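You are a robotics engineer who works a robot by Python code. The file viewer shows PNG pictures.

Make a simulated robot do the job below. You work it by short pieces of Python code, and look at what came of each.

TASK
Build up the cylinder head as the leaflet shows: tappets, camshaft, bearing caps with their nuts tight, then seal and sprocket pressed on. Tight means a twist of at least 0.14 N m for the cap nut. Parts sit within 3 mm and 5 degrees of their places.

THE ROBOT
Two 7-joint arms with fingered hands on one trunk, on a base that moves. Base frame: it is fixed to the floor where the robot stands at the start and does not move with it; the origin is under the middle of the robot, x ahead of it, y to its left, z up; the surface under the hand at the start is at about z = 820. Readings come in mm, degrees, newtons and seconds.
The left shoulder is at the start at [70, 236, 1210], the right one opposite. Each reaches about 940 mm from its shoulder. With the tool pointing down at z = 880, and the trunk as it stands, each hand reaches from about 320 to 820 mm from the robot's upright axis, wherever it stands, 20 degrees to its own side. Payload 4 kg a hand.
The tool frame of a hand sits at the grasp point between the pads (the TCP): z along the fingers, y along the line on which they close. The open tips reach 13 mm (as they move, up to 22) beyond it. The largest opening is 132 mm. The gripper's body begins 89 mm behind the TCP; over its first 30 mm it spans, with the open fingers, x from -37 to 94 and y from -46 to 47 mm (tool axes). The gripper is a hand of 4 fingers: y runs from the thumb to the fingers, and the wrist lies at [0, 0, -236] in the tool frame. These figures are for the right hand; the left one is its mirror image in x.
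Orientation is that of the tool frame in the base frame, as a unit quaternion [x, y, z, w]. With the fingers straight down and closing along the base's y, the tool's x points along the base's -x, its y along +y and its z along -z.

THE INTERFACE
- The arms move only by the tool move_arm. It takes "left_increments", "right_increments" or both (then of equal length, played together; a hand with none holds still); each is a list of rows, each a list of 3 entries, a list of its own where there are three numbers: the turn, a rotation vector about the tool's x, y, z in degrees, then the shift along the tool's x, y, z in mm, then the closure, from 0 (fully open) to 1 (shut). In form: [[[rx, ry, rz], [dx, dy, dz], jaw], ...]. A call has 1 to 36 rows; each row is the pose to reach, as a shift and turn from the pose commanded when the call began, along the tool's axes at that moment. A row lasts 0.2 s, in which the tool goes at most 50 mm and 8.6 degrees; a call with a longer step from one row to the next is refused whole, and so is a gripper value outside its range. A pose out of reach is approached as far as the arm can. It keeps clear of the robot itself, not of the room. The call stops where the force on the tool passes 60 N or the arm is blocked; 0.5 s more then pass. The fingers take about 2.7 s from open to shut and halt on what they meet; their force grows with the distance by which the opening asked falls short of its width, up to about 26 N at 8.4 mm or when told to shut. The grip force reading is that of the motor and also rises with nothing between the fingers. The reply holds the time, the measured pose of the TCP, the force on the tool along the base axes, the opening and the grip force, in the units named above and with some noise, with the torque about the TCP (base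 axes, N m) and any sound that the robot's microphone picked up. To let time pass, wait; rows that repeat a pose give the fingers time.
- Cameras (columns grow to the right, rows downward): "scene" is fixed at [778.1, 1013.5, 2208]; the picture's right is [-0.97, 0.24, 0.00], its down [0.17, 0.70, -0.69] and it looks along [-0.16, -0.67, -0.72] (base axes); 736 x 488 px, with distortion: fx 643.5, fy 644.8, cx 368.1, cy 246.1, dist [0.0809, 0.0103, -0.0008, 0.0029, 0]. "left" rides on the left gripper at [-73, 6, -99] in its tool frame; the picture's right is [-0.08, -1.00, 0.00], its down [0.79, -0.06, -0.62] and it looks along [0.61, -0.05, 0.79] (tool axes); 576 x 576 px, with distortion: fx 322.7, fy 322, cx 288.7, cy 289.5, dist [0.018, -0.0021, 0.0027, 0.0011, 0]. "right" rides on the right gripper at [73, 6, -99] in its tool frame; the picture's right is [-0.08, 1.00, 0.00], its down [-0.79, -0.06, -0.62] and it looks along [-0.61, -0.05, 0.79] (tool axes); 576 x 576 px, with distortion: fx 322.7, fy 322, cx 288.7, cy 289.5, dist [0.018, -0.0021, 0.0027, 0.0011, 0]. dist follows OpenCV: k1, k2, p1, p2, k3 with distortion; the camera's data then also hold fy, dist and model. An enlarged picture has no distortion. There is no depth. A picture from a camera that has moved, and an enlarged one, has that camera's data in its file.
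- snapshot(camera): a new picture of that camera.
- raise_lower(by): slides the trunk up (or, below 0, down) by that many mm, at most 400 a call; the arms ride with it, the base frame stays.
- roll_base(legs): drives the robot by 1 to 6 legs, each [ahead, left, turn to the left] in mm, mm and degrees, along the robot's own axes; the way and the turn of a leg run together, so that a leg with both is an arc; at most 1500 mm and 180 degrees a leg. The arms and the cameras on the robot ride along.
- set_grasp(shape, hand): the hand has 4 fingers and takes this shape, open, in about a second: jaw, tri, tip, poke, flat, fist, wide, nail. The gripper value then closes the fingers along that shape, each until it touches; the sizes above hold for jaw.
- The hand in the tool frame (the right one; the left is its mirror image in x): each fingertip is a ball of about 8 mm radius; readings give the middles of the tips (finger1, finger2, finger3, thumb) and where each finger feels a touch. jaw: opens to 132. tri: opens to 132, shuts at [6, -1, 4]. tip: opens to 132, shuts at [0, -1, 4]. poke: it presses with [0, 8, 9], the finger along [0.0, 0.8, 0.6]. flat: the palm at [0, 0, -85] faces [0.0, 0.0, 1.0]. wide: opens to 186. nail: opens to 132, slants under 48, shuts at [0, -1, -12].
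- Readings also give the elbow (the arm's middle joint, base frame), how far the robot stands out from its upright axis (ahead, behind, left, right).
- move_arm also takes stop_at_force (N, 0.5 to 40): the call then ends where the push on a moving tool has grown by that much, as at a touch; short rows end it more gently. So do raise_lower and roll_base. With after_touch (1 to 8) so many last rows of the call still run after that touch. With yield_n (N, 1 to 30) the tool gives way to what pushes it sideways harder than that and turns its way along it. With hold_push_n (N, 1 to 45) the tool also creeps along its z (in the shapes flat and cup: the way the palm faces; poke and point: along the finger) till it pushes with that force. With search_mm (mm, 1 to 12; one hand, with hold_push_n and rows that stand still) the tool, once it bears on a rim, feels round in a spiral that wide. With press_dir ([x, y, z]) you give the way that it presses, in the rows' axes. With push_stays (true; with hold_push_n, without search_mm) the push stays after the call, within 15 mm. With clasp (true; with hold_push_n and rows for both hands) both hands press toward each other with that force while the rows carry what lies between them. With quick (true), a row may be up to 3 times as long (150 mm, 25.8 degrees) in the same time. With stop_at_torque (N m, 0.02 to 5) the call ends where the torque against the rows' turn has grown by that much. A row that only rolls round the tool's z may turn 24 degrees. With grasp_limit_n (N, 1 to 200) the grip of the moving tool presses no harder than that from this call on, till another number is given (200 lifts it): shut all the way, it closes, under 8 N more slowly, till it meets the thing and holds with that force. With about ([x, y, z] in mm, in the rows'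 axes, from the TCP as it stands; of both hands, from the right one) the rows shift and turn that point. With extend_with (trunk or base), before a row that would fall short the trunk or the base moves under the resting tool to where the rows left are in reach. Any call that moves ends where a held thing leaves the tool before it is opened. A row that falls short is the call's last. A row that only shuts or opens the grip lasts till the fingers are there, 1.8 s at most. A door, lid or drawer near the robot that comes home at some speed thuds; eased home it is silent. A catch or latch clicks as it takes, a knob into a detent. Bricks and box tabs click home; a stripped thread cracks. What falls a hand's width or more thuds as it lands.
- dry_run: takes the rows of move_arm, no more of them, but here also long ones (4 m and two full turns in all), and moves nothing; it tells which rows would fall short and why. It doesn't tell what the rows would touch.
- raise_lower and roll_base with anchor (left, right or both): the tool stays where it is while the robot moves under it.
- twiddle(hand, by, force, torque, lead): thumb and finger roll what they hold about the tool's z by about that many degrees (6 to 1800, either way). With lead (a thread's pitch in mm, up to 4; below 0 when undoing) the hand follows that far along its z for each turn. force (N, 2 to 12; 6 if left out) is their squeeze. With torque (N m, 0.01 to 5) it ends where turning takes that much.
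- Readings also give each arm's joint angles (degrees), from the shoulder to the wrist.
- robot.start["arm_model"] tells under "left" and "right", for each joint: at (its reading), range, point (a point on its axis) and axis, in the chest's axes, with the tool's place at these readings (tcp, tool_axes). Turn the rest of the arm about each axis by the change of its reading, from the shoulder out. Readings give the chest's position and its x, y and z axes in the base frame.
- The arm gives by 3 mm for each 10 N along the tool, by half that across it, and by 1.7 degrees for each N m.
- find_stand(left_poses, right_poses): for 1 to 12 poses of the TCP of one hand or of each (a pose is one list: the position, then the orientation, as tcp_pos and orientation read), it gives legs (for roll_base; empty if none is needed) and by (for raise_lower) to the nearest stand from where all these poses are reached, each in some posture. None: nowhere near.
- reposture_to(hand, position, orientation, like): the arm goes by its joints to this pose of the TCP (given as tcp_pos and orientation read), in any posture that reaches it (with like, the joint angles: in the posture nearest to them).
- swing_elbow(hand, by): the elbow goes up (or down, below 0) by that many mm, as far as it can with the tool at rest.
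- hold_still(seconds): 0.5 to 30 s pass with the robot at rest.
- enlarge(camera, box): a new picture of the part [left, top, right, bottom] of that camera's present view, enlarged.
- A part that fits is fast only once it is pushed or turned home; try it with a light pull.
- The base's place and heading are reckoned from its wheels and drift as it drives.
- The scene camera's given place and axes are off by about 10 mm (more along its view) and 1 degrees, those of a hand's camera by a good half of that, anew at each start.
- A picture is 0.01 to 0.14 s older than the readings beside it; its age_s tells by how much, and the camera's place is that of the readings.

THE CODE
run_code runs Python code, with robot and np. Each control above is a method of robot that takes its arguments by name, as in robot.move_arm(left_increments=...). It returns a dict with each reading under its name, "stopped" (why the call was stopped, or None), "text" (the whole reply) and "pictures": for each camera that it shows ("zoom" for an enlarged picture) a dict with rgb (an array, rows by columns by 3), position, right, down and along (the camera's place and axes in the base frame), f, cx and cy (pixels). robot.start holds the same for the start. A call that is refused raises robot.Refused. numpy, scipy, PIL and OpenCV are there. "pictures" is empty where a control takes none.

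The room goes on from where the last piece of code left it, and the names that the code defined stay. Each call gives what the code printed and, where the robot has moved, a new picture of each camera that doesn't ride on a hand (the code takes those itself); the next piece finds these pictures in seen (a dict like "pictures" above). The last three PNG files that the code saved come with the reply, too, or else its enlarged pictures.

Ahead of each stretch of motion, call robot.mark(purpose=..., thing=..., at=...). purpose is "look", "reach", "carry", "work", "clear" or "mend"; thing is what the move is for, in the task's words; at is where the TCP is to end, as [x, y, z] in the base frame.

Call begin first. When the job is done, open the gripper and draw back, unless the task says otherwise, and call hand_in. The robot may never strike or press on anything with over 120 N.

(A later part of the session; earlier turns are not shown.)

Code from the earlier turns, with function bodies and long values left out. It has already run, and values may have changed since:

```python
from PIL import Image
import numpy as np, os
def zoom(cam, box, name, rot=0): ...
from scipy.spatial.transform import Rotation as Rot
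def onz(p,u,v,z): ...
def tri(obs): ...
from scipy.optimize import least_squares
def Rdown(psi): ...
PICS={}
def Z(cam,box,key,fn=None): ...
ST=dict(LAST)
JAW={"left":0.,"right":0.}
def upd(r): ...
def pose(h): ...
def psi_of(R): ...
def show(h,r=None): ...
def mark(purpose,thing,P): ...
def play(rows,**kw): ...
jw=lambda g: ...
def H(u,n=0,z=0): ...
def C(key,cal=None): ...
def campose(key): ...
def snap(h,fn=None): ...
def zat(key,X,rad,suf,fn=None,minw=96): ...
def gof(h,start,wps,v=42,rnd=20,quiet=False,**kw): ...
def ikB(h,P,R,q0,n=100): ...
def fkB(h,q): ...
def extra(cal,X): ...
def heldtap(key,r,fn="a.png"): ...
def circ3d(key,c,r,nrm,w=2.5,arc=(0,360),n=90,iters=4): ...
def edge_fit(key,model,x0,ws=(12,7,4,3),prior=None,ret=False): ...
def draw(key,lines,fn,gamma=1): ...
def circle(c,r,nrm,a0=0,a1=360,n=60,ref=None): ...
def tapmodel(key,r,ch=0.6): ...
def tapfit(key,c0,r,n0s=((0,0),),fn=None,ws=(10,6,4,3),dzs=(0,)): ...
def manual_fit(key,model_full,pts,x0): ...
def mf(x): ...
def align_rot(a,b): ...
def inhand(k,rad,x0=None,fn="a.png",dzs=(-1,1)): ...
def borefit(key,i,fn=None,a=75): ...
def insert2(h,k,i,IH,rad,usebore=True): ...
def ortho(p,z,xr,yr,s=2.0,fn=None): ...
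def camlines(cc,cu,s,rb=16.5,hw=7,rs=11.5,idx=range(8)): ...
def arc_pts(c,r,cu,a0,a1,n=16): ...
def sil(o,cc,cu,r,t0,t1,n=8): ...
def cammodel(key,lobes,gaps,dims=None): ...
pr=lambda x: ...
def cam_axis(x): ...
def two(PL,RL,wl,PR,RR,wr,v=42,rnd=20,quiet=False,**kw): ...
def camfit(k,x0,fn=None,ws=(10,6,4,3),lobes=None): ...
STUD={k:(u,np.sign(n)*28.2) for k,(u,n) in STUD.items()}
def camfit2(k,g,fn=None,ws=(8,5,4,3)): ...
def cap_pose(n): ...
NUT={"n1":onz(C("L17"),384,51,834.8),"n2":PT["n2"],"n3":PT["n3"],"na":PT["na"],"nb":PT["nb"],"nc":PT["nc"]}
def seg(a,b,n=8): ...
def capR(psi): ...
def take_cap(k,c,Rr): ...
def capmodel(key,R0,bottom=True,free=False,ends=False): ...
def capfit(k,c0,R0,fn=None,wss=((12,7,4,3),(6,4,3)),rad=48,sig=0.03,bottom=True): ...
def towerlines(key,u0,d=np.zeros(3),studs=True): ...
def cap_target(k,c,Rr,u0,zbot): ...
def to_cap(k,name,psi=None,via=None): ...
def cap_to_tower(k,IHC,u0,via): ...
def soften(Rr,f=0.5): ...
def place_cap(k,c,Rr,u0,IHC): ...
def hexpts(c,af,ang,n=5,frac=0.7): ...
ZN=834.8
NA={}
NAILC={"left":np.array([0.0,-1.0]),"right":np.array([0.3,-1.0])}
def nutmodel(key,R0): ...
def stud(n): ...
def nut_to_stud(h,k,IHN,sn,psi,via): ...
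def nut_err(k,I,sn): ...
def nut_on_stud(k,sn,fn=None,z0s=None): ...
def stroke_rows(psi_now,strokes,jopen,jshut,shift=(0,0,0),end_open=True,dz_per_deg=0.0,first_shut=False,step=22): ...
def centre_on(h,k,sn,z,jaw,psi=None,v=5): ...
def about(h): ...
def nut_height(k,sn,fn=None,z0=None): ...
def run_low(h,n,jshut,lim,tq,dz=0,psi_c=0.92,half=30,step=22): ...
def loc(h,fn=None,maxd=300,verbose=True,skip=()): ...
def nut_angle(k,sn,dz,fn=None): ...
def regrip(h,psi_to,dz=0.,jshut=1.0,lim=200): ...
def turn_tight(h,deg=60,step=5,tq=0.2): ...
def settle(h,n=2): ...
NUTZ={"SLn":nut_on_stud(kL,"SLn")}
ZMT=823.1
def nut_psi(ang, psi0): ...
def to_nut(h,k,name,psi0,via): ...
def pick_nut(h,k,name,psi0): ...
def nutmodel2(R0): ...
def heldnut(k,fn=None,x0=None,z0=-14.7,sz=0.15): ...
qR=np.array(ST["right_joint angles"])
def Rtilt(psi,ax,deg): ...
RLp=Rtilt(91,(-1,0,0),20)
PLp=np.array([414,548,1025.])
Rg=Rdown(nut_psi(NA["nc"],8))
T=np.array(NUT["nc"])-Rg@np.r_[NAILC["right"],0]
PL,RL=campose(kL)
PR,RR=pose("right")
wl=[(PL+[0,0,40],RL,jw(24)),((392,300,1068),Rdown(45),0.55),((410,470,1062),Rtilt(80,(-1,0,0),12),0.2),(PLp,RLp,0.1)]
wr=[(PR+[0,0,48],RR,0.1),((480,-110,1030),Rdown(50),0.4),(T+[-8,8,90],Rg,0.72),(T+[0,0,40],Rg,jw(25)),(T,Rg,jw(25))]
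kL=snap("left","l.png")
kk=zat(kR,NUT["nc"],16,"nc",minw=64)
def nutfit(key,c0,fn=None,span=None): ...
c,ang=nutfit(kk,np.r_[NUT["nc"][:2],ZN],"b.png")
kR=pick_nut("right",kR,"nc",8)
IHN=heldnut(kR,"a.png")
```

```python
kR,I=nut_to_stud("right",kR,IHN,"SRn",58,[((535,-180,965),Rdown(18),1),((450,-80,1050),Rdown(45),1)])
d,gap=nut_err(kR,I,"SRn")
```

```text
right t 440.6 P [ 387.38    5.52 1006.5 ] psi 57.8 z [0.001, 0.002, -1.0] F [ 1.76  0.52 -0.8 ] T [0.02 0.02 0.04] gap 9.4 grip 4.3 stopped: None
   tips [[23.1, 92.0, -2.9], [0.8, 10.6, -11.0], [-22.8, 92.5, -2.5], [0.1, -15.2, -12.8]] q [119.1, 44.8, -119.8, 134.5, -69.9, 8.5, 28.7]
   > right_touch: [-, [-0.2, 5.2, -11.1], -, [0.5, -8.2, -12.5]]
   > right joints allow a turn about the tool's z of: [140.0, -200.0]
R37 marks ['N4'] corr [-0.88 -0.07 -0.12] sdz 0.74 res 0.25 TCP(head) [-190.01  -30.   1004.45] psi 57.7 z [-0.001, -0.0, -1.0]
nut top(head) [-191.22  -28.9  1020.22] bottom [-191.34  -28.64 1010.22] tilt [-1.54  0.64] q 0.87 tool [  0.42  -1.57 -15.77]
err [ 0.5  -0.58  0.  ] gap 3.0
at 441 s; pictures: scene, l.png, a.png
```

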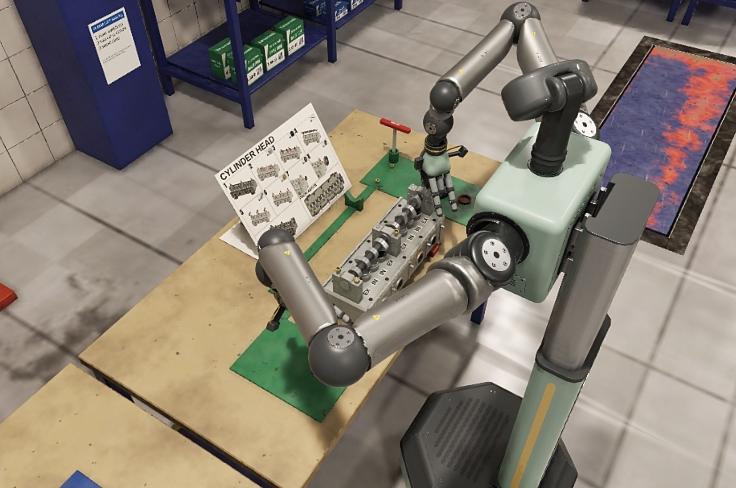

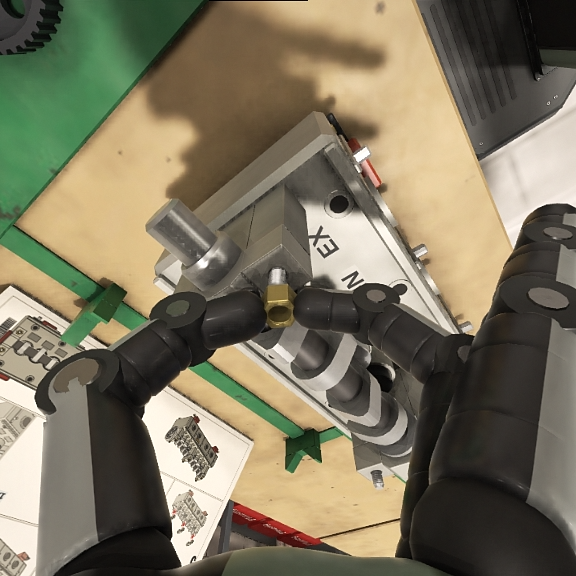

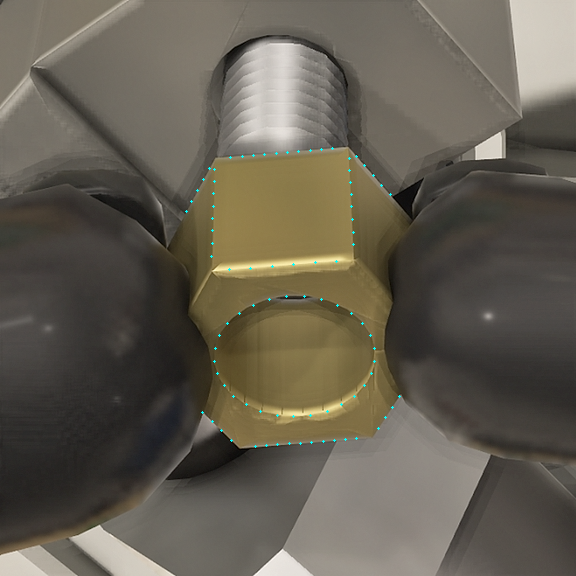

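```python
def earlines(sn):
    u,n=STUD[sn]; s=np.sign(n); z=996.2; S=stud(sn)
    return [seg(H(u-11,s*39,z),H(u+11,s*39,z),14),seg(H(u-11,s*39,z),H(u-11,s*18,z),14),seg(H(u+11,s*39,z),H(u+11,s*18,z),14),circle(S-[0,0,11],4.3,(0,0,1),n=30),circle(S-[0,0,4],3.9,(0,0,1),n=24)]
draw(kR+"n",earlines("SRn"),"b.png",.8)
NOSE2=kR; kk=zat(kR,H(-222,0,978),38,"nose","c.png")
```

```text
at 441 s; pictures: b.png, c.png
```

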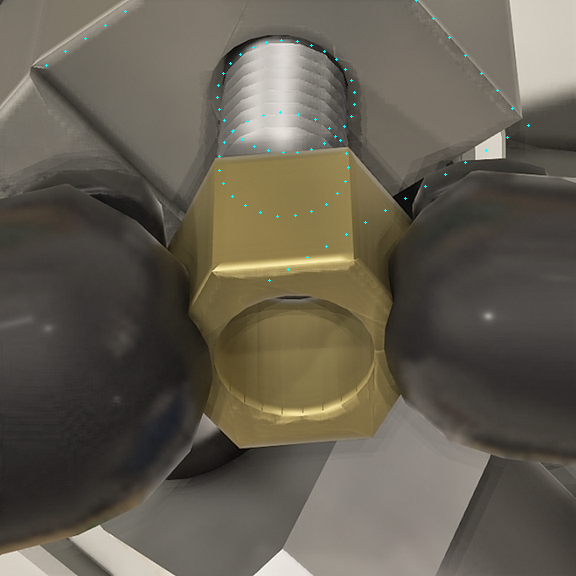

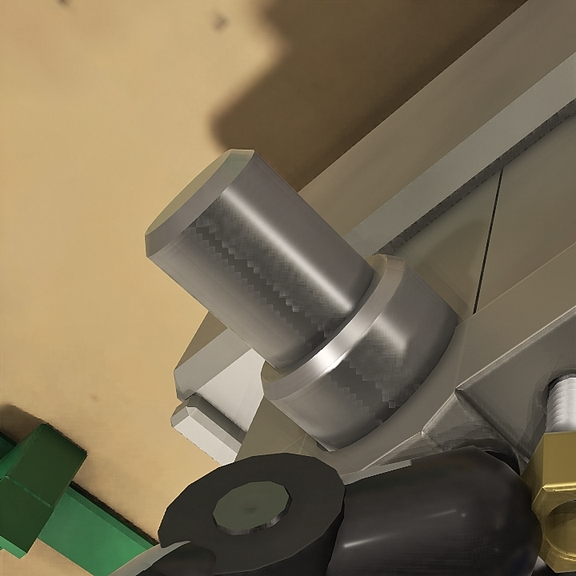

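```python
def lower_nut(h,k,I,sn,d,gap,f=0.8):
    P,R=campose(k)
    r=gof(h,(P,R),[(P+d*f+[0,0,-min(2,gap*.6)],R,1),(P+d*f+[0,0,-(gap+5.0)],R,1)],v=2.2,rnd=1,stop_at_force=1.5)
    k=loc(h); I=heldnut(k,"b.png",x0=I); d,gap=nut_err(k,I,sn); return k,I,d,gap
kR,I,d,gap=lower_nut("right",kR,I,"SRn",d,gap)
```

```text
right t 442.6 P [387.88   5.74 997.6 ] psi 57.8 z [0.001, 0.002, -1.0] F [-1.12 -0.58 -0.6 ] T [-0.    0.01  0.  ] gap 9.3 grip 5.3 stopped: stopped in row 7 (right hand): the force on the tool changed by as much as was asked; the commanded pose now lies on the row's line, as far along as the tool got
   tips [[23.1, 92.0, -2.9], [0.8, 10.6, -11.0], [-22.8, 92.5, -2.5], [0.1, -15.2, -12.8]] q [119.0, 44.3, -121.4, 134.2, -68.6, 7.4, 28.5]
   > right_touch: [-, [-0.5, 4.9, -10.6], -, [0.4, -7.7, -13.6]]
   > right joints allow a turn about the tool's z of: [140.0, -200.0]
   > stopped in row 7 (right hand): the force on the tool changed by as much as was asked; the commanded pose now lies on the row's line, as far along as the tool got
R38 marks ['N3', 'N4'] corr [-0.   -1.68 -0.39] sdz 0.63 res 0.48 TCP(head) [-190.76  -29.56  997.38] psi 57.7 z [0.0, -0.0, -1.0]
nut top(head) [-192.45  -28.67 1013.09] bottom [-192.45  -28.64 1003.09] tilt [-0.17 -0.03] q 0.98 tool [  0.93  -1.68 -15.71]
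err [0.44 0.56 0.  ] gap -4.1
at 443 s; pictures: scene, b.png
```

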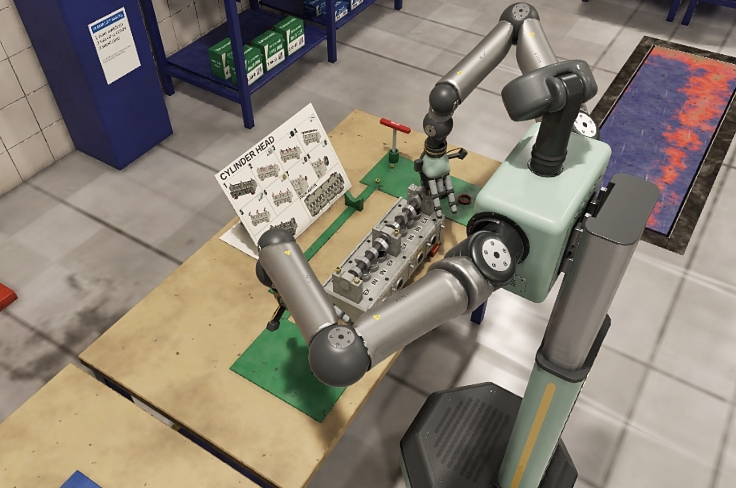

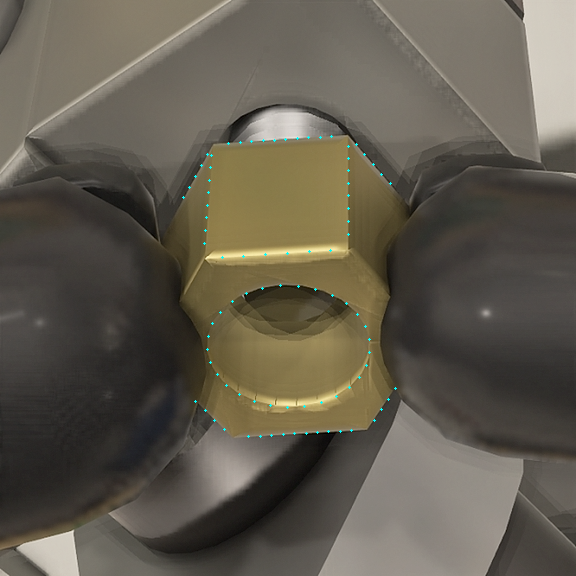

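```python
P,R=campose(kR); mark("work","cap nut",P)
rows=stroke_rows(psi_of(R),[(psi_of(R),18)],jw(21),1.0,first_shut=True,dz_per_deg=1.25/360,step=14)
r=play({"right":rows},about=[float(I[0][0]),float(I[0][1]),0.]); show("right",r)
kR=loc("right","r.png"); NUTZ["SRn"]=nut_on_stud(kR,"SRn","a.png")
```

```text
right t 445.0 P [388.3    5.89 998.8 ] psi 18.6 z [-0.003, -0.002, -1.0] F [-0.28 -0.15  0.5 ] T [-0.01  0.01  0.  ] gap 20.5 grip 0.0 stopped: None
   tips [[22.5, 100.5, -11.1], [-0.3, 18.1, -10.1], [-22.4, 95.4, -6.3], [0.3, -21.3, -11.9]] q [117.7, 44.8, -119.5, 133.8, -70.1, 7.7, 67.4]
   > right joints allow a turn about the tool's z of: [100.0, -240.0]
R39 marks ['N3', 'N4', 'SRf'] corr [0.77 0.47 0.44] sdz 0.30 res 0.57 TCP(head) [-190.17  -28.64  998.43] psi 18.4 z [-0.003, -0.0, -1.0]
SRn nut top z 1012.34 flat 23.0 side 0.02 cost 769
at 445 s; pictures: scene, r.png, a.png
```

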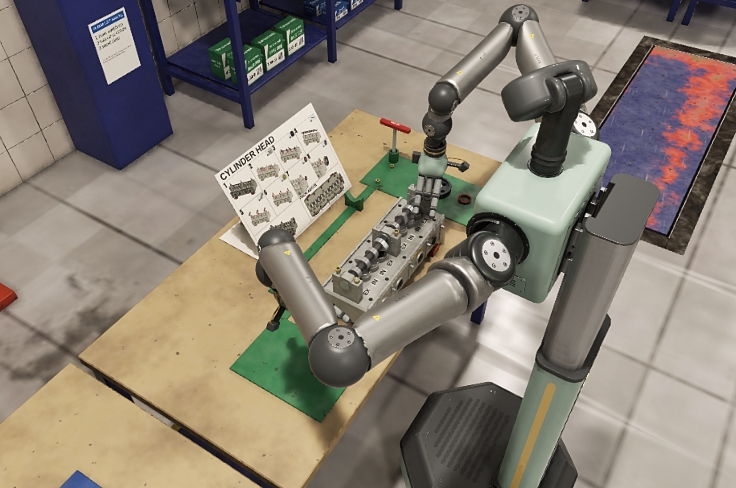

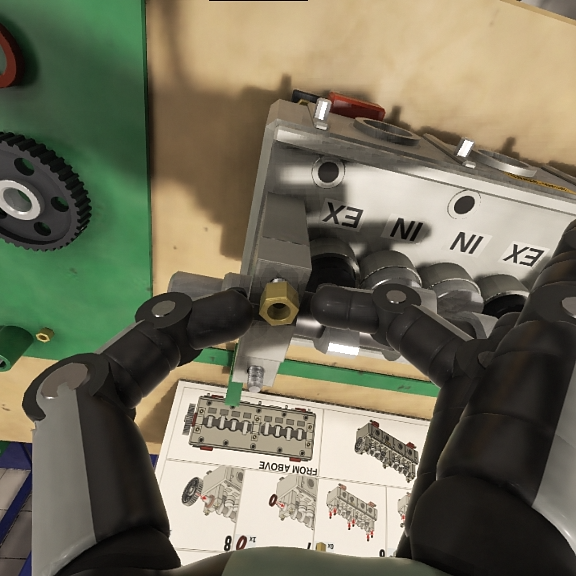

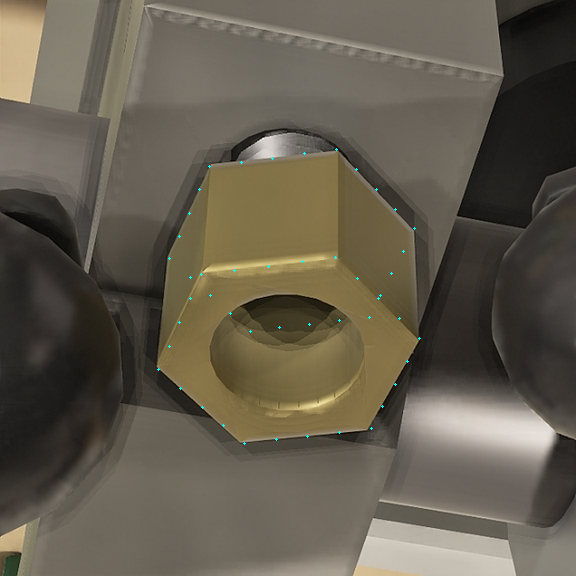

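```python
zoom("right",[150,450,270,570],"a.png",rot=180); zoom("right",[250,450,370,570],"b.png",rot=180); zoom("right",[170,365,330,525],"c.png",rot=180)
X,res=tri([(C("R37"),113,321),(C("R39"),238,406)]); print(X,res)
print(onz(C("R37"),113,283,822),onz(C("R37"),127,294,822),onz(C("R37"),0,237,822),onz(C("R37"),10,226,822))
print(onz(C("R39"),180,380,822), onz(C("R39"),440,398,822))
```

```text
[507.62  -2.79 969.25] [10.07 10.07]
[617.59   0.14 822.  ] [618.39  18.85 822.  ] [656.51 -99.59 822.  ] [636.8  -99.71 822.  ]
[709.87 -64.37 822.  ] [660.8  307.56 822.  ]
at 445 s; pictures: a.png, b.png, c.png
```

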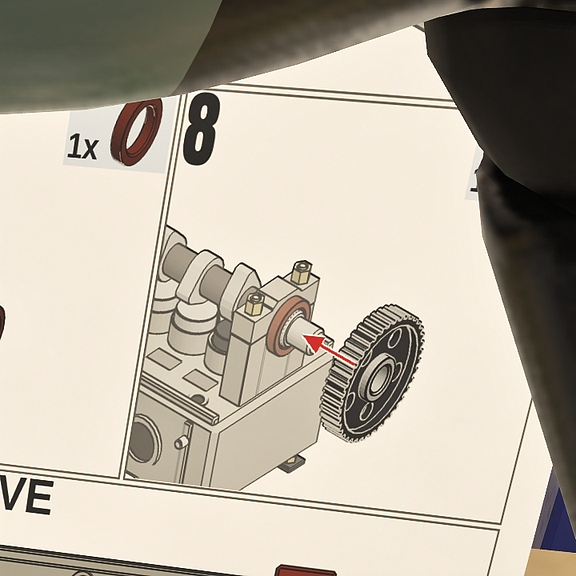

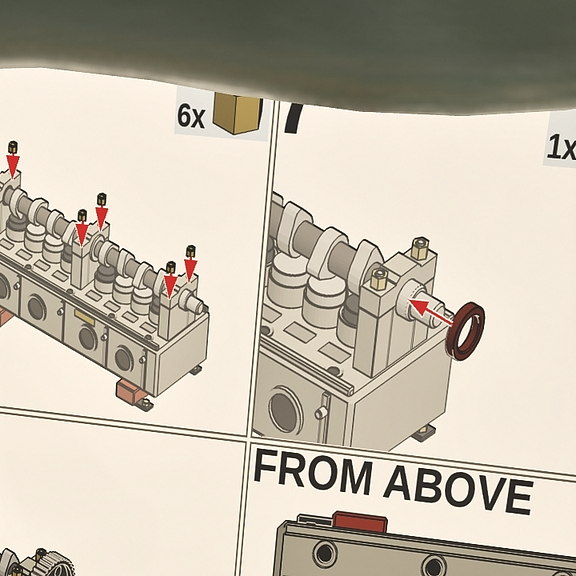

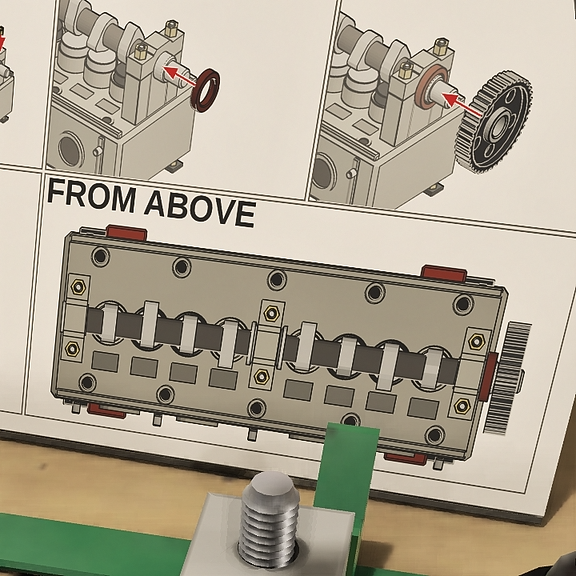

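```python
kR=to_nut("right",kR,"nb",26,[((470,-50,1040),None),((625,-118,950),None)])
show("right")
kk=zat(kR,NUT["nb"],16,"nb",minw=64); c,ang=nutfit(kk,np.r_[NUT["nb"][:2],ZN],"b.png"); Image.fromarray(np.asarray(PICS[kR]["rgb"]).astype(np.uint8)).save("r.png")
```

```text
right t 448.1 P [ 647.69 -127.61  851.2 ] psi 26.7 z [0.004, -0.002, -1.0] F [ 0.57 -0.13  0.2 ] T [ 0.    0.   -0.03] gap 23.4 grip 0.0 stopped: None
   tips [[23.5, 101.6, -12.2], [0.5, 20.7, -9.7], [-23.2, 102.4, -12.1], [-0.7, -22.4, -12.6]] q [91.8, 29.8, -126.0, 58.1, -59.5, 18.8, 7.0]
nut [ 646.17 -126.73  834.8 ] flat normal 26.4 q 0.59
at 448 s; pictures: scene, b.png, r.png
```

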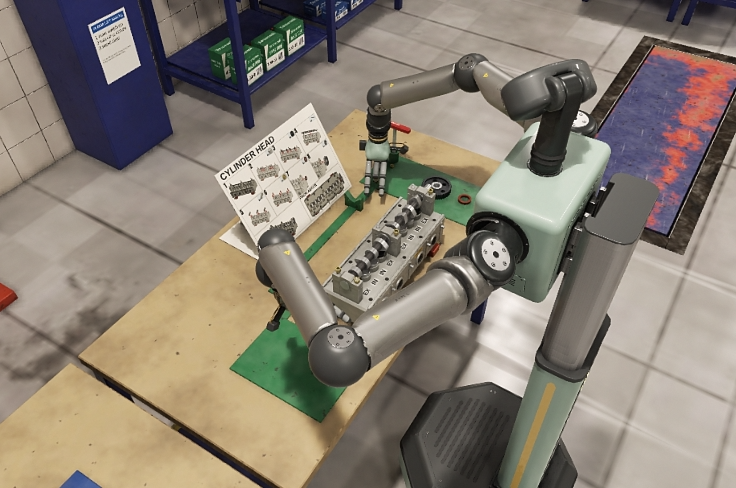

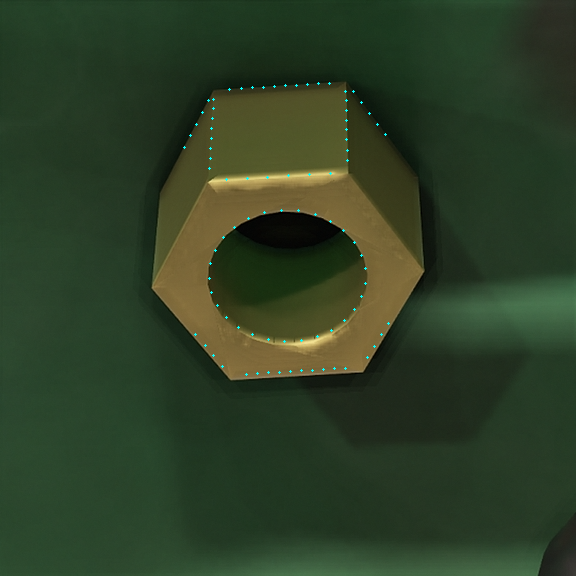

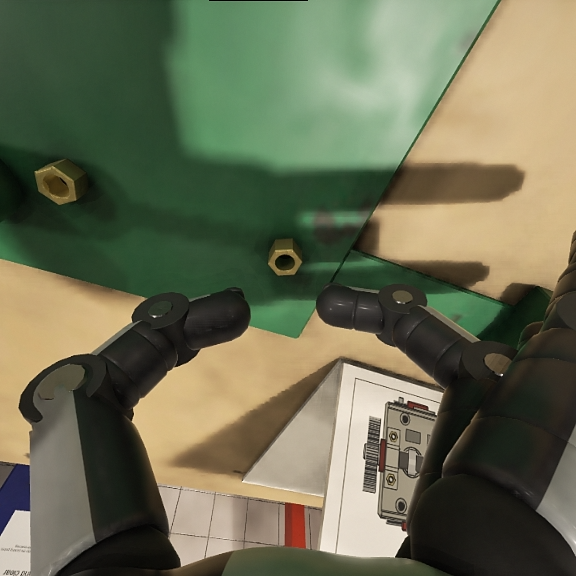

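```python
k2=zat(kR,NUT["na"],16,"na",minw=64); print(nutfit(k2,np.r_[NUT["na"][:2],ZN],"c.png"))
kR=pick_nut("right",kR,"nb",26); IHN=heldnut(kR,"a.png",z0=-15.6); print(IHN[1])
```

```text
nut [ 647.23 -218.84  834.8 ] flat normal 36.9 q 0.57
(array([ 647.23, -218.84,  834.8 ]), np.float64(36.93483903112798))
nut [ 646.17 -126.73  834.8 ] flat normal 26.4 q 0.60
right t 451.2 P [ 645.91 -126.86  822.3 ] psi 26.4 z [0.004, -0.002, -1.0] F [-0.28 -0.29  2.4 ] T [-0.01 -0.01 -0.02] gap 16.0 grip 0.1 stopped: None
   tips [[23.5, 101.6, -12.2], [-0.1, 14.0, -10.6], [-23.2, 102.4, -12.1], [-0.3, -15.9, -13.0]] q [88.0, 28.2, -126.1, 54.4, -57.3, 18.7, 6.7]
   > right_touch: [-, [-0.3, 14.4, -3.7], -, [-0.7, -16.0, -3.4]]
   > right joints allow a turn about the tool's z of: [190.0, -190.0]
right t 452.3 P [ 645.55 -126.37  843.9 ] psi 26.4 z [0.004, -0.002, -1.0] F [ 0.86 -0.55  0.5 ] T [-0.02  0.02  0.  ] gap 9.1 grip 5.0 stopped: None
   tips [[23.1, 87.4, -2.3], [0.2, 10.2, -11.3], [-23.2, 87.2, -2.1], [-0.2, -14.9, -13.1]] q [90.7, 29.7, -125.3, 57.5, -59.5, 18.2, 7.0]
   > right_touch: [-, [-0.4, 5.4, -11.3], -, [-0.3, -7.6, -12.5]]
   > right joints allow a turn about the tool's z of: [190.0, -190.0]
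nut top(head) [-329.75  226.78  858.79] bottom [-330.11  227.03  848.8 ] tilt [-1.5   2.02] q 0.90 tool [  2.02  -1.44 -15.55]
[[ 1.   -0.    0.01]
 [-0.   -1.    0.04]
 [ 0.01 -0.04 -1.  ]]
at 452 s; pictures: scene, c.png, b.png, a.png
```

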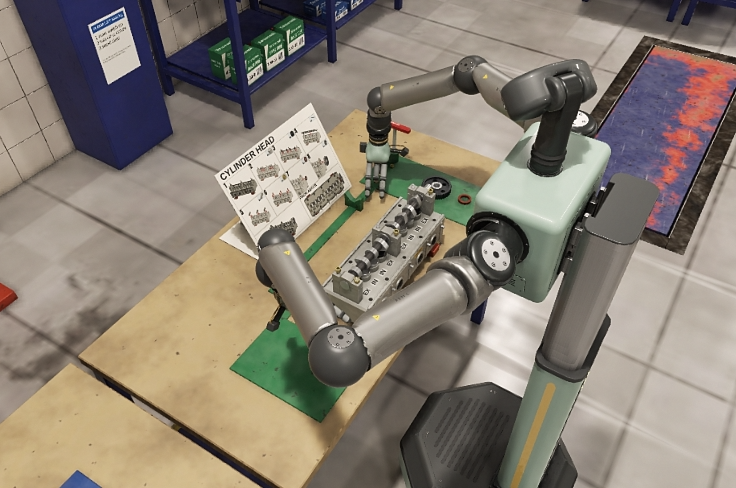

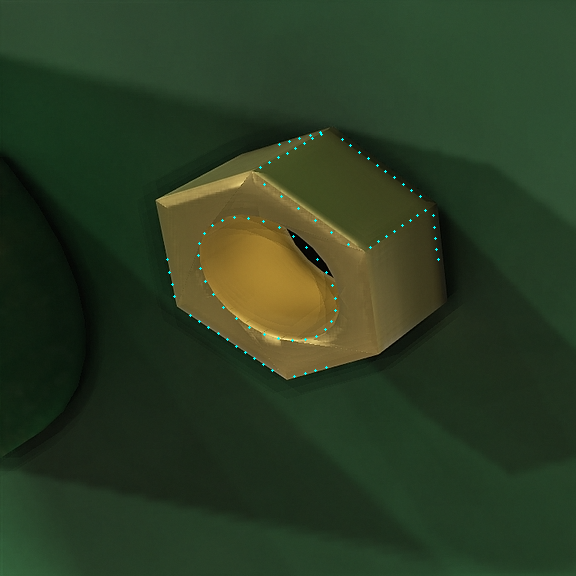

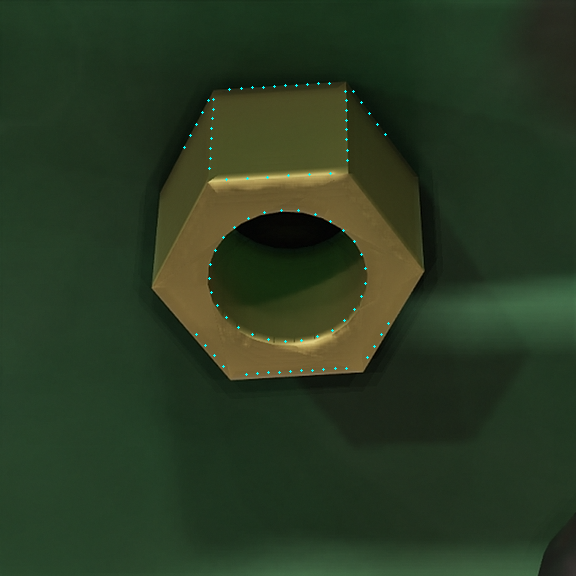

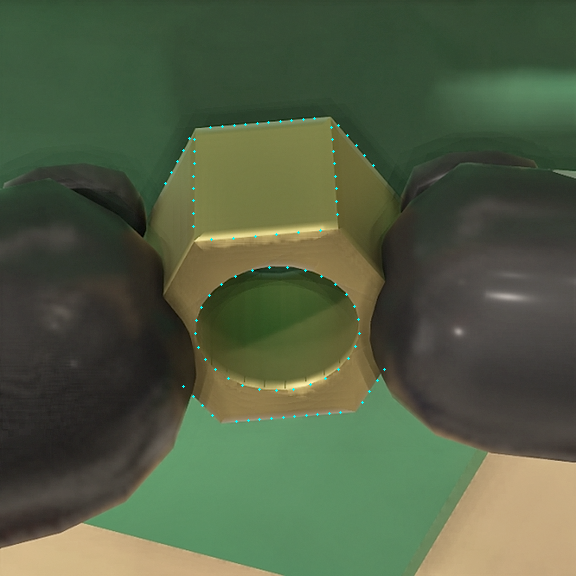

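```python
NUT["na"]=np.array([647.2,-218.3,834.8]); NA["na"]=39.
kR,I=nut_to_stud("right",kR,IHN,"SMf",-19,[((622,-112,965),Rdown(15),1),((480,110,1052),Rdown(-12),1)])
d,gap=nut_err(kR,I,"SMf"); draw(kR+"n",earlines("SMf"),"b.png",.8)
```

```text
right t 456.1 P [ 442.45  198.19 1009.3 ] psi -18.8 z [-0.005, -0.003, -1.0] F [-1.06  0.2   0.5 ] T [ 0.02 -0.01 -0.01] gap 9.2 grip 4.8 stopped: None
   tips [[22.9, 82.3, 2.5], [0.2, 10.2, -11.3], [-22.5, 82.4, 2.5], [-0.2, -14.9, -13.1]] q [111.3, 12.2, -109.8, 109.1, -69.2, 14.9, 115.4]
   > right_touch: [-, [0.1, 5.1, -11.0], -, [-0.1, -8.2, -13.7]]
   > right joints allow a turn about the tool's z of: [60.0, -300.0]
R42 marks ['N2', 'N3', 'F1', 'F4'] corr [ 0.31 -0.22 -0.19] sdz 0.27 res 0.66 TCP(head) [   0.83   29.06 1008.49] psi -18.8 z [-0.005, -0.002, -1.0]
nut top(head) [   0.05   27.06 1024.  ] bottom [  -0.28   26.97 1014.01] tilt [0.46 1.86] q 0.84 tool [  1.7   -1.46 -15.5 ]
err [1.21 0.23 0.  ] gap 6.8
at 456 s; pictures: scene, l.png, a.png, b.png
```

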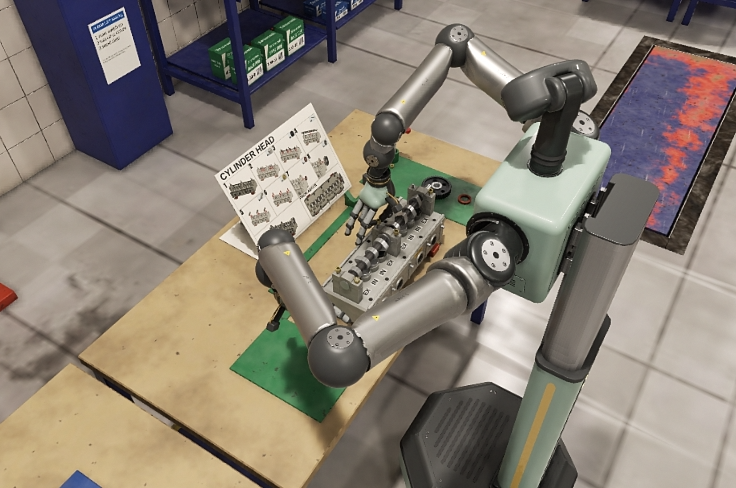

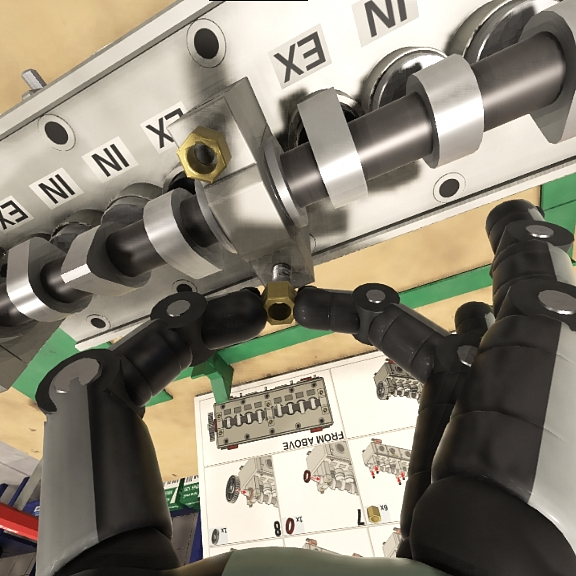

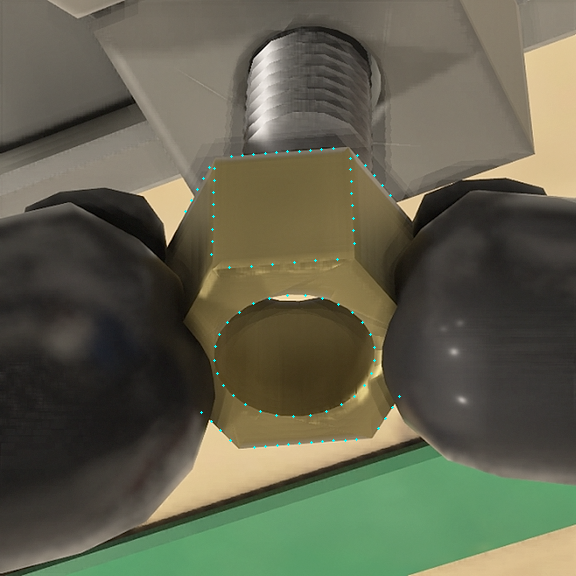

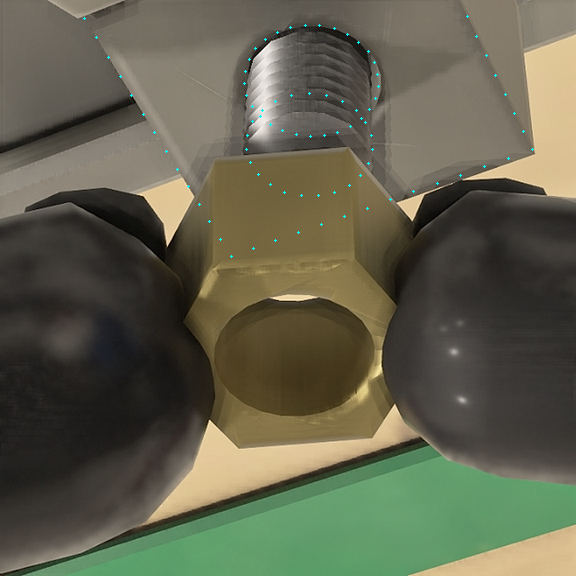

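```python
P,R=campose(kR)
r=gof("right",(P,R),[(P+d+[0,0,-4.0],R,1)],v=4,quiet=True)
kR=loc("right"); I=heldnut(kR,"a.png",x0=I); d,gap=nut_err(kR,I,"SMf")
if np.linalg.norm(d)<1.0: kR,I,d,gap=lower_nut("right",kR,I,"SMf",d,gap)
```

```text
R43 marks ['N2', 'N3', 'F1', 'F4'] corr [0.96 0.16 0.21] sdz 0.27 res 0.43 TCP(head) [   1.21   30.34 1004.99] psi -18.8 z [-0.003, -0.003, -1.0]
nut top(head) [   0.45   28.32 1020.5 ] bottom [   0.12   28.26 1010.51] tilt [0.3 1.9] q 0.84 tool [  1.68  -1.45 -15.5 ]
err [-0.07 -0.19  0.  ] gap 3.3
right t 458.6 P [442.81 198.13 997.9 ] psi -18.8 z [-0.003, -0.003, -1.0] F [-2.19 -0.39 -0.4 ] T [ 0.01 -0.06  0.03] gap 9.2 grip 5.3 stopped: stopped in row 7 (right hand): the force on the tool changed by as much as was asked; the commanded pose now lies on the row's line, as far along as the tool got
   tips [[22.9, 82.3, 2.5], [0.2, 10.2, -11.3], [-22.5, 82.4, 2.5], [-0.2, -14.9, -13.1]] q [110.1, 12.0, -110.4, 108.6, -68.7, 13.6, 115.1]
   > right_touch: [-, [1.0, 5.0, -10.7], -, [-0.5, -7.8, -12.8]]
   > right joints allow a turn about the tool's z of: [60.0, -300.0]
   > stopped in row 7 (right hand): the force on the tool changed by as much as was asked; the commanded pose now lies on the row's line, as far along as the tool got
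R44 marks ['N2', 'N3', 'F1', 'F4', 'SMn'] corr [ 0.35 -0.43 -0.4 ] sdz 0.26 res 1.64 TCP(head) [  1.07  30.09 998.09] psi -18.8 z [-0.005, -0.001, -1.0]
nut top(head) [   0.28   27.28 1013.52] bottom [   0.3    27.3  1003.52] tilt [-0.09 -0.13] q 0.87 tool [  2.44  -1.73 -15.42]
err [ 0.91 -0.28  0.  ] gap -3.7
at 459 s; pictures: scene, a.png, b.png
```

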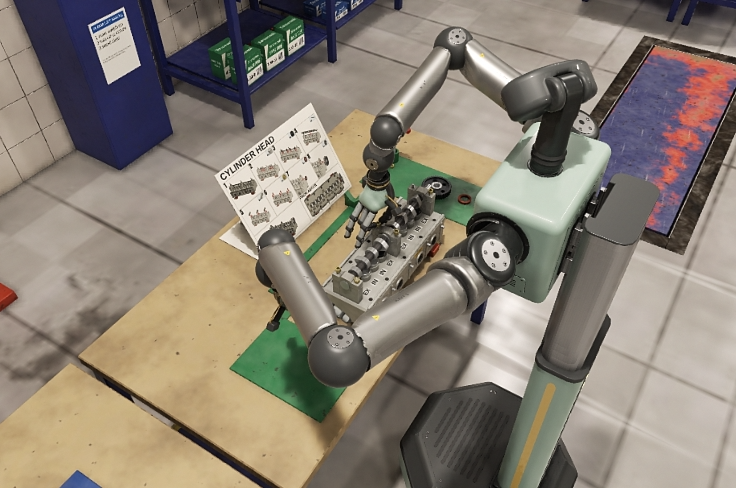

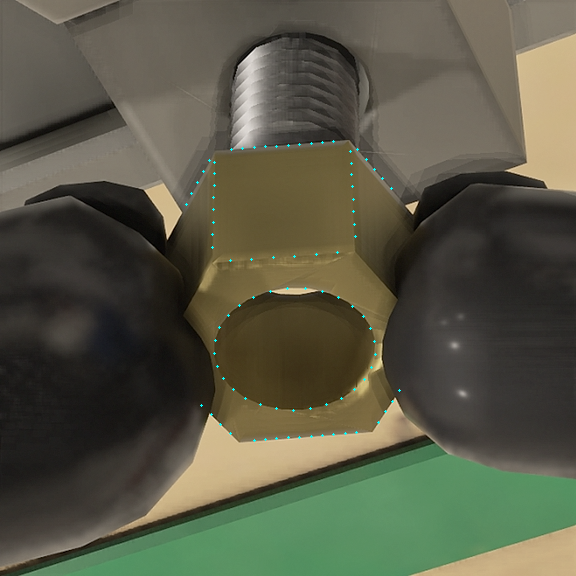

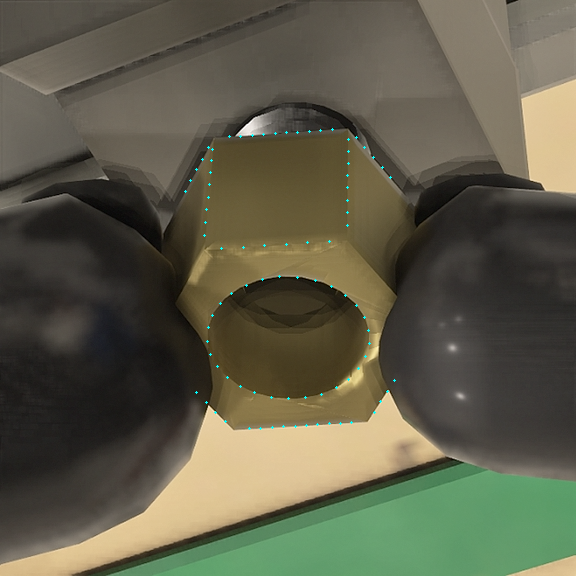

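```python
def start_nut(h,k,sn,psi_end):
    P,R=campose(k); mark("work","cap nut",P); a=R.T@(stud(sn)-P)
    rows=stroke_rows(psi_of(R),[(psi_of(R),psi_end)],jw(21),1.0,first_shut=True,dz_per_deg=1.25/360,step=14)
    r=play({h:rows},about=[float(a[0]),float(a[1]),0.]); show(h,r)
    k=loc(h,"r.png"); NUTZ[sn]=nut_on_stud(k,sn,"a.png"); return k
kR=start_nut("right",kR,"SMf",-57)
print(NUTZ)
```

```text
right t 461.1 P [444.86 198.23 999.4 ] psi -56.8 z [0.0, 0.0, -1.0] F [0.35 0.36 0.2 ] T [-0.02 -0.01 -0.02] gap 21.2 grip 0.0 stopped: None
   tips [[24.1, 99.0, -8.4], [0.1, 17.5, -11.1], [-22.9, 101.7, -11.0], [0.8, -19.3, -11.7]] q [109.3, 12.6, -109.4, 108.9, -69.7, 12.8, 152.9]
   > right joints allow a turn about the tool's z of: [20.0, -340.0]
R45 marks ['N2', 'N3', 'F1', 'F2', 'F3'] corr [ 0.63 -0.1   0.21] sdz 0.25 res 0.66 TCP(head) [  0.1   31.04 998.39] psi -56.8 z [-0.0, 0.0, -1.0]
SMf nut top z 1012.06 flat 12.7 side -0.06 cost 849
{'SLn': (np.float64(1006.3250539279934), np.float64(50.28911028924358)), 'SLf': (np.float64(1012.4075666464694), np.float64(2.9645754125762704)), 'SMn': (np.float64(1012.315250790002), np.float64(20.611747882541305)), 'SRn': (np.float64(1012.3425754277844), np.float64(23.01822233900768)), 'SMf': (np.float64(1012.0608943636671), np.float64(12.70357066186105))}
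at 461 s; pictures: scene, r.png, a.png
```

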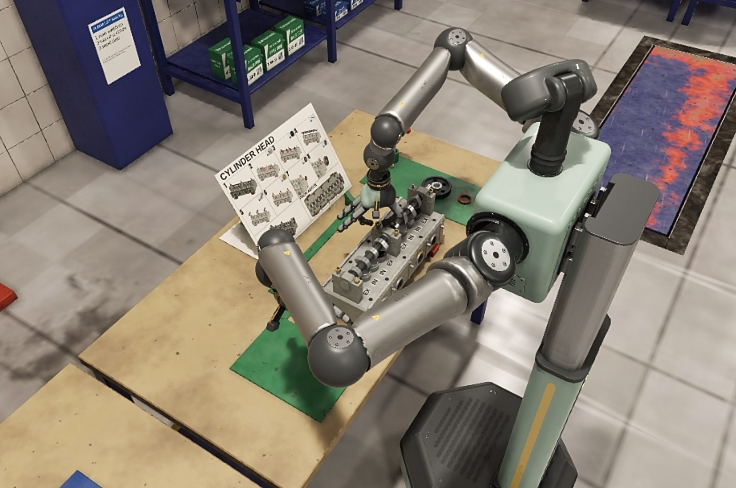

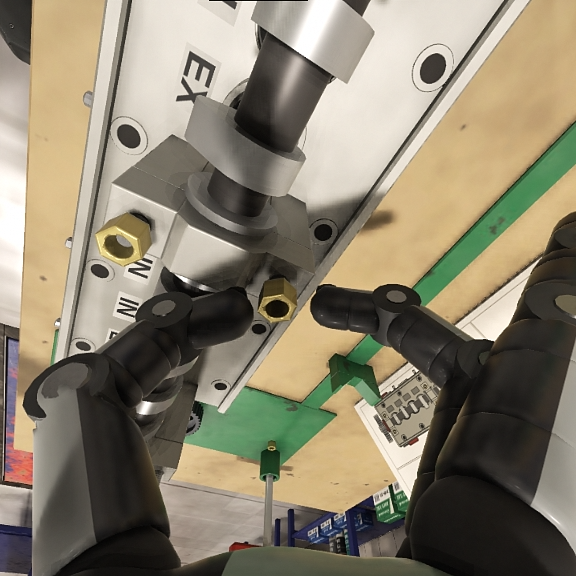

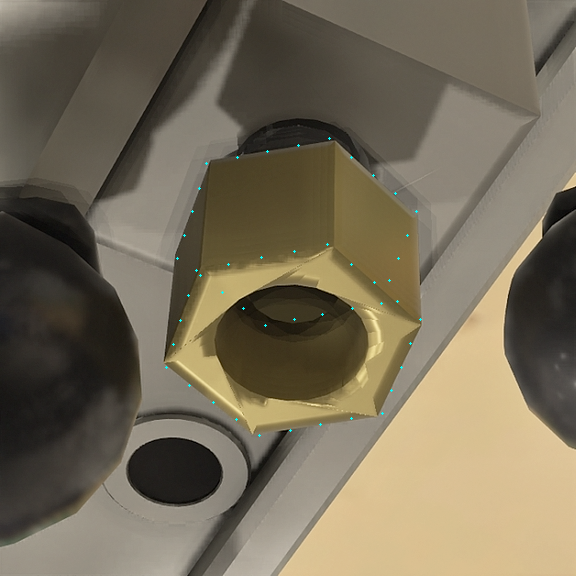

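```python
kL=loc("left","l.png")
Z("left",[230,380,426,576],kL+"a","a.png")
Z("right",[215,430,335,550],kR+"w","b.png")
W=zoom("scene",[365,105,445,185],"c.png")
print([k for k in PICS if k.startswith("R3")][-30:])
```

```text
L102 marks [] corr [0. 0. 0.] sdz 0.80 res 0.00 TCP(head) [ 349.45    9.73 1024.57] psi 90.6 z [-0.002, -0.344, -0.939]
['R35spr', 'R35hub', 'R35hold', 'R36', 'R36n', 'R37', 'R37hN3', 'R37hN4', 'R37hF3', 'R37hF4', 'R37hSRf', 'R37hSRn', 'R37n', 'R37nose', 'R38', 'R38hN3', 'R38hN4', 'R38hF3', 'R38hF4', 'R38hSRf', 'R38hSRn', 'R38n', 'R39', 'R39hN3', 'R39hN4', 'R39hF3', 'R39hF4', 'R39hSRf', 'R39hSRn', 'R39s']
at 461 s; pictures: a.png, b.png, c.png
```

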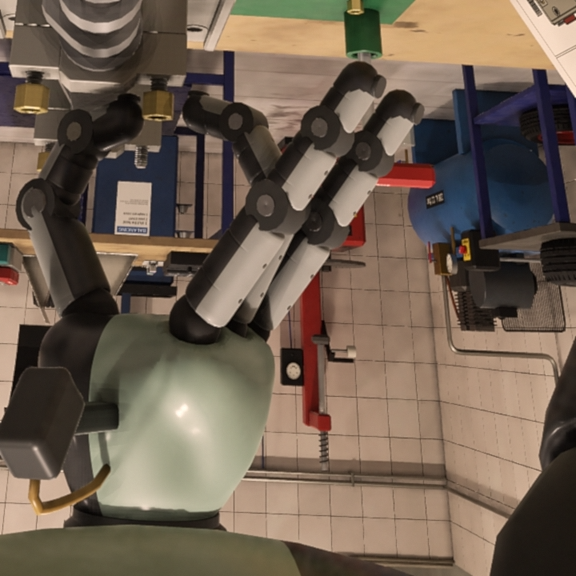

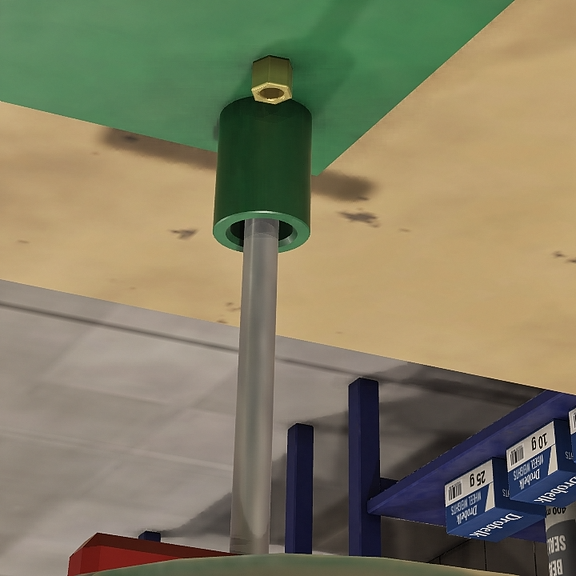

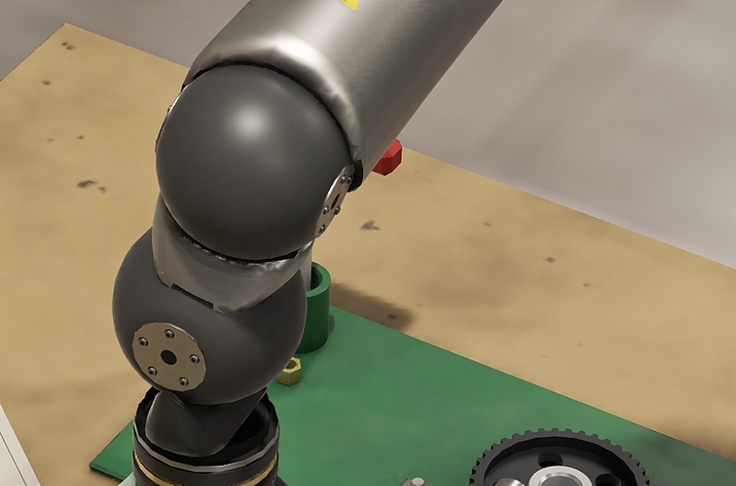

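```python
def circfit(obs,x0):
    def f(x):
        e=[]
        for k,pts in obs:
            for u,v in pts:
                X=onz(C(k),u,v,x[2]); e.append(np.hypot(*(X[:2]-x[:2]))-x[3])
        return e
    s=least_squares(f,x0); return s.x,np.round(s.fun,2)
print(circfit([("R35hold",[(326,378),(215,309),(245,417),(310,352),(270,322),(160,309),(305,405),(125,320)]),(kR+"w",[(213,231),(310,232),(262,211),(290,248),(230,246),(295,217),(228,217)])],[651,-251,865,15]))
HOLD=np.array([652.5,-251,865.])
for lean in (14,):
    Rg=Rdown(-81)@Rot.from_euler("y",-lean,degrees=True).as_matrix(); print(Rg[:,2],Rg[:,0])
    Rg=Rdown(-81)@Rot.from_euler("y",lean,degrees=True).as_matrix(); print(Rg[:,2],Rg[:,0])
```

```text
(array([ 659.13, -251.1 ,  866.29,   16.51]), array([ 0.12,  0.69, -0.1 , -0.58,  0.74,  0.37,  0.37, -0.4 ,  0.2 ,  0.3 , -0.56, -0.05, -0.26, -0.18, -0.66]))
[ 0.04 -0.24 -0.97] [-0.15  0.96 -0.24]
[-0.04  0.24 -0.97] [-0.15  0.96  0.24]
at 461 s; pictures: none, as the robot has not moved
```

```python
LEAN=Rot.from_euler("y",-14,degrees=True).as_matrix()@Rot.from_euler("x",-4.5,degrees=True).as_matrix()
def lean_target(c,ang):
    Rg=Rdown(nut_psi(ang,-81))@LEAN; tipc=np.r_[c[:2],ZMT+12.0]; return tipc-Rg@np.r_[NAILC["right"],-12.0],Rg
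T,Rg=lean_target(NUT["na"],NA["na"]); print(T,Rg[:,2],[ (Rg@np.array(v)+T).round(1) for v in((23,100,-10),(-23,100,-10))])
print(ikB("right",T,Rg,np.array(ST["right_joint angles"])))
P,R=campose(kR); mark("reach","cap nut",T); zt=Rg[:,2]
r=gof("right",(P,R),[(P+[0,0,38],R,None),((530,10,1045),Rdown(-70),jw(25)),(T-125*zt+[-10,30,0],Rg,jw(25)),(T-70*zt,Rg,jw(25)),(T-28*zt,Rg,jw(25))],rnd=30)
kR=snap("right","r.png"); kk=zat(kR,NUT["na"],16,"na",minw=64); c,ang=nutfit(kk,np.r_[NUT["na"][:2],ZN],"b.png")
```

```text
[ 649.61 -221.12  823.64] [ 0.12 -0.23 -0.97] [array([ 743.1, -179.4,  835.4]), array([ 750.1, -223.4,  846.5])]
(array([  81.32,   36.45, -109.95,   54.48,  -63.86,   -6.09,  102.22]), np.float64(3.6634064832394565e-11), np.float64(20.136771885020472))
right t 465.0 P [ 644.85 -217.68  851.8 ] psi -80.0 z [0.112, -0.226, -0.968] F [ 0.07  0.21 -0.1 ] T [-0.02 -0.02 -0.01] gap 24.4 grip 0.1 stopped: None
   tips [[22.9, 99.8, -8.8], [-0.6, 20.9, -11.2], [-22.3, 102.8, -11.6], [0.6, -21.7, -12.5]] q [92.4, 36.8, -125.7, 64.5, -60.3, 1.1, 112.5]
   > right joints allow a turn about the tool's z of: [70.0, -290.0]
nut [ 645.64 -217.35  834.8 ] flat normal 37.6 q 0.56
at 465 s; pictures: scene, r.png, b.png
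```

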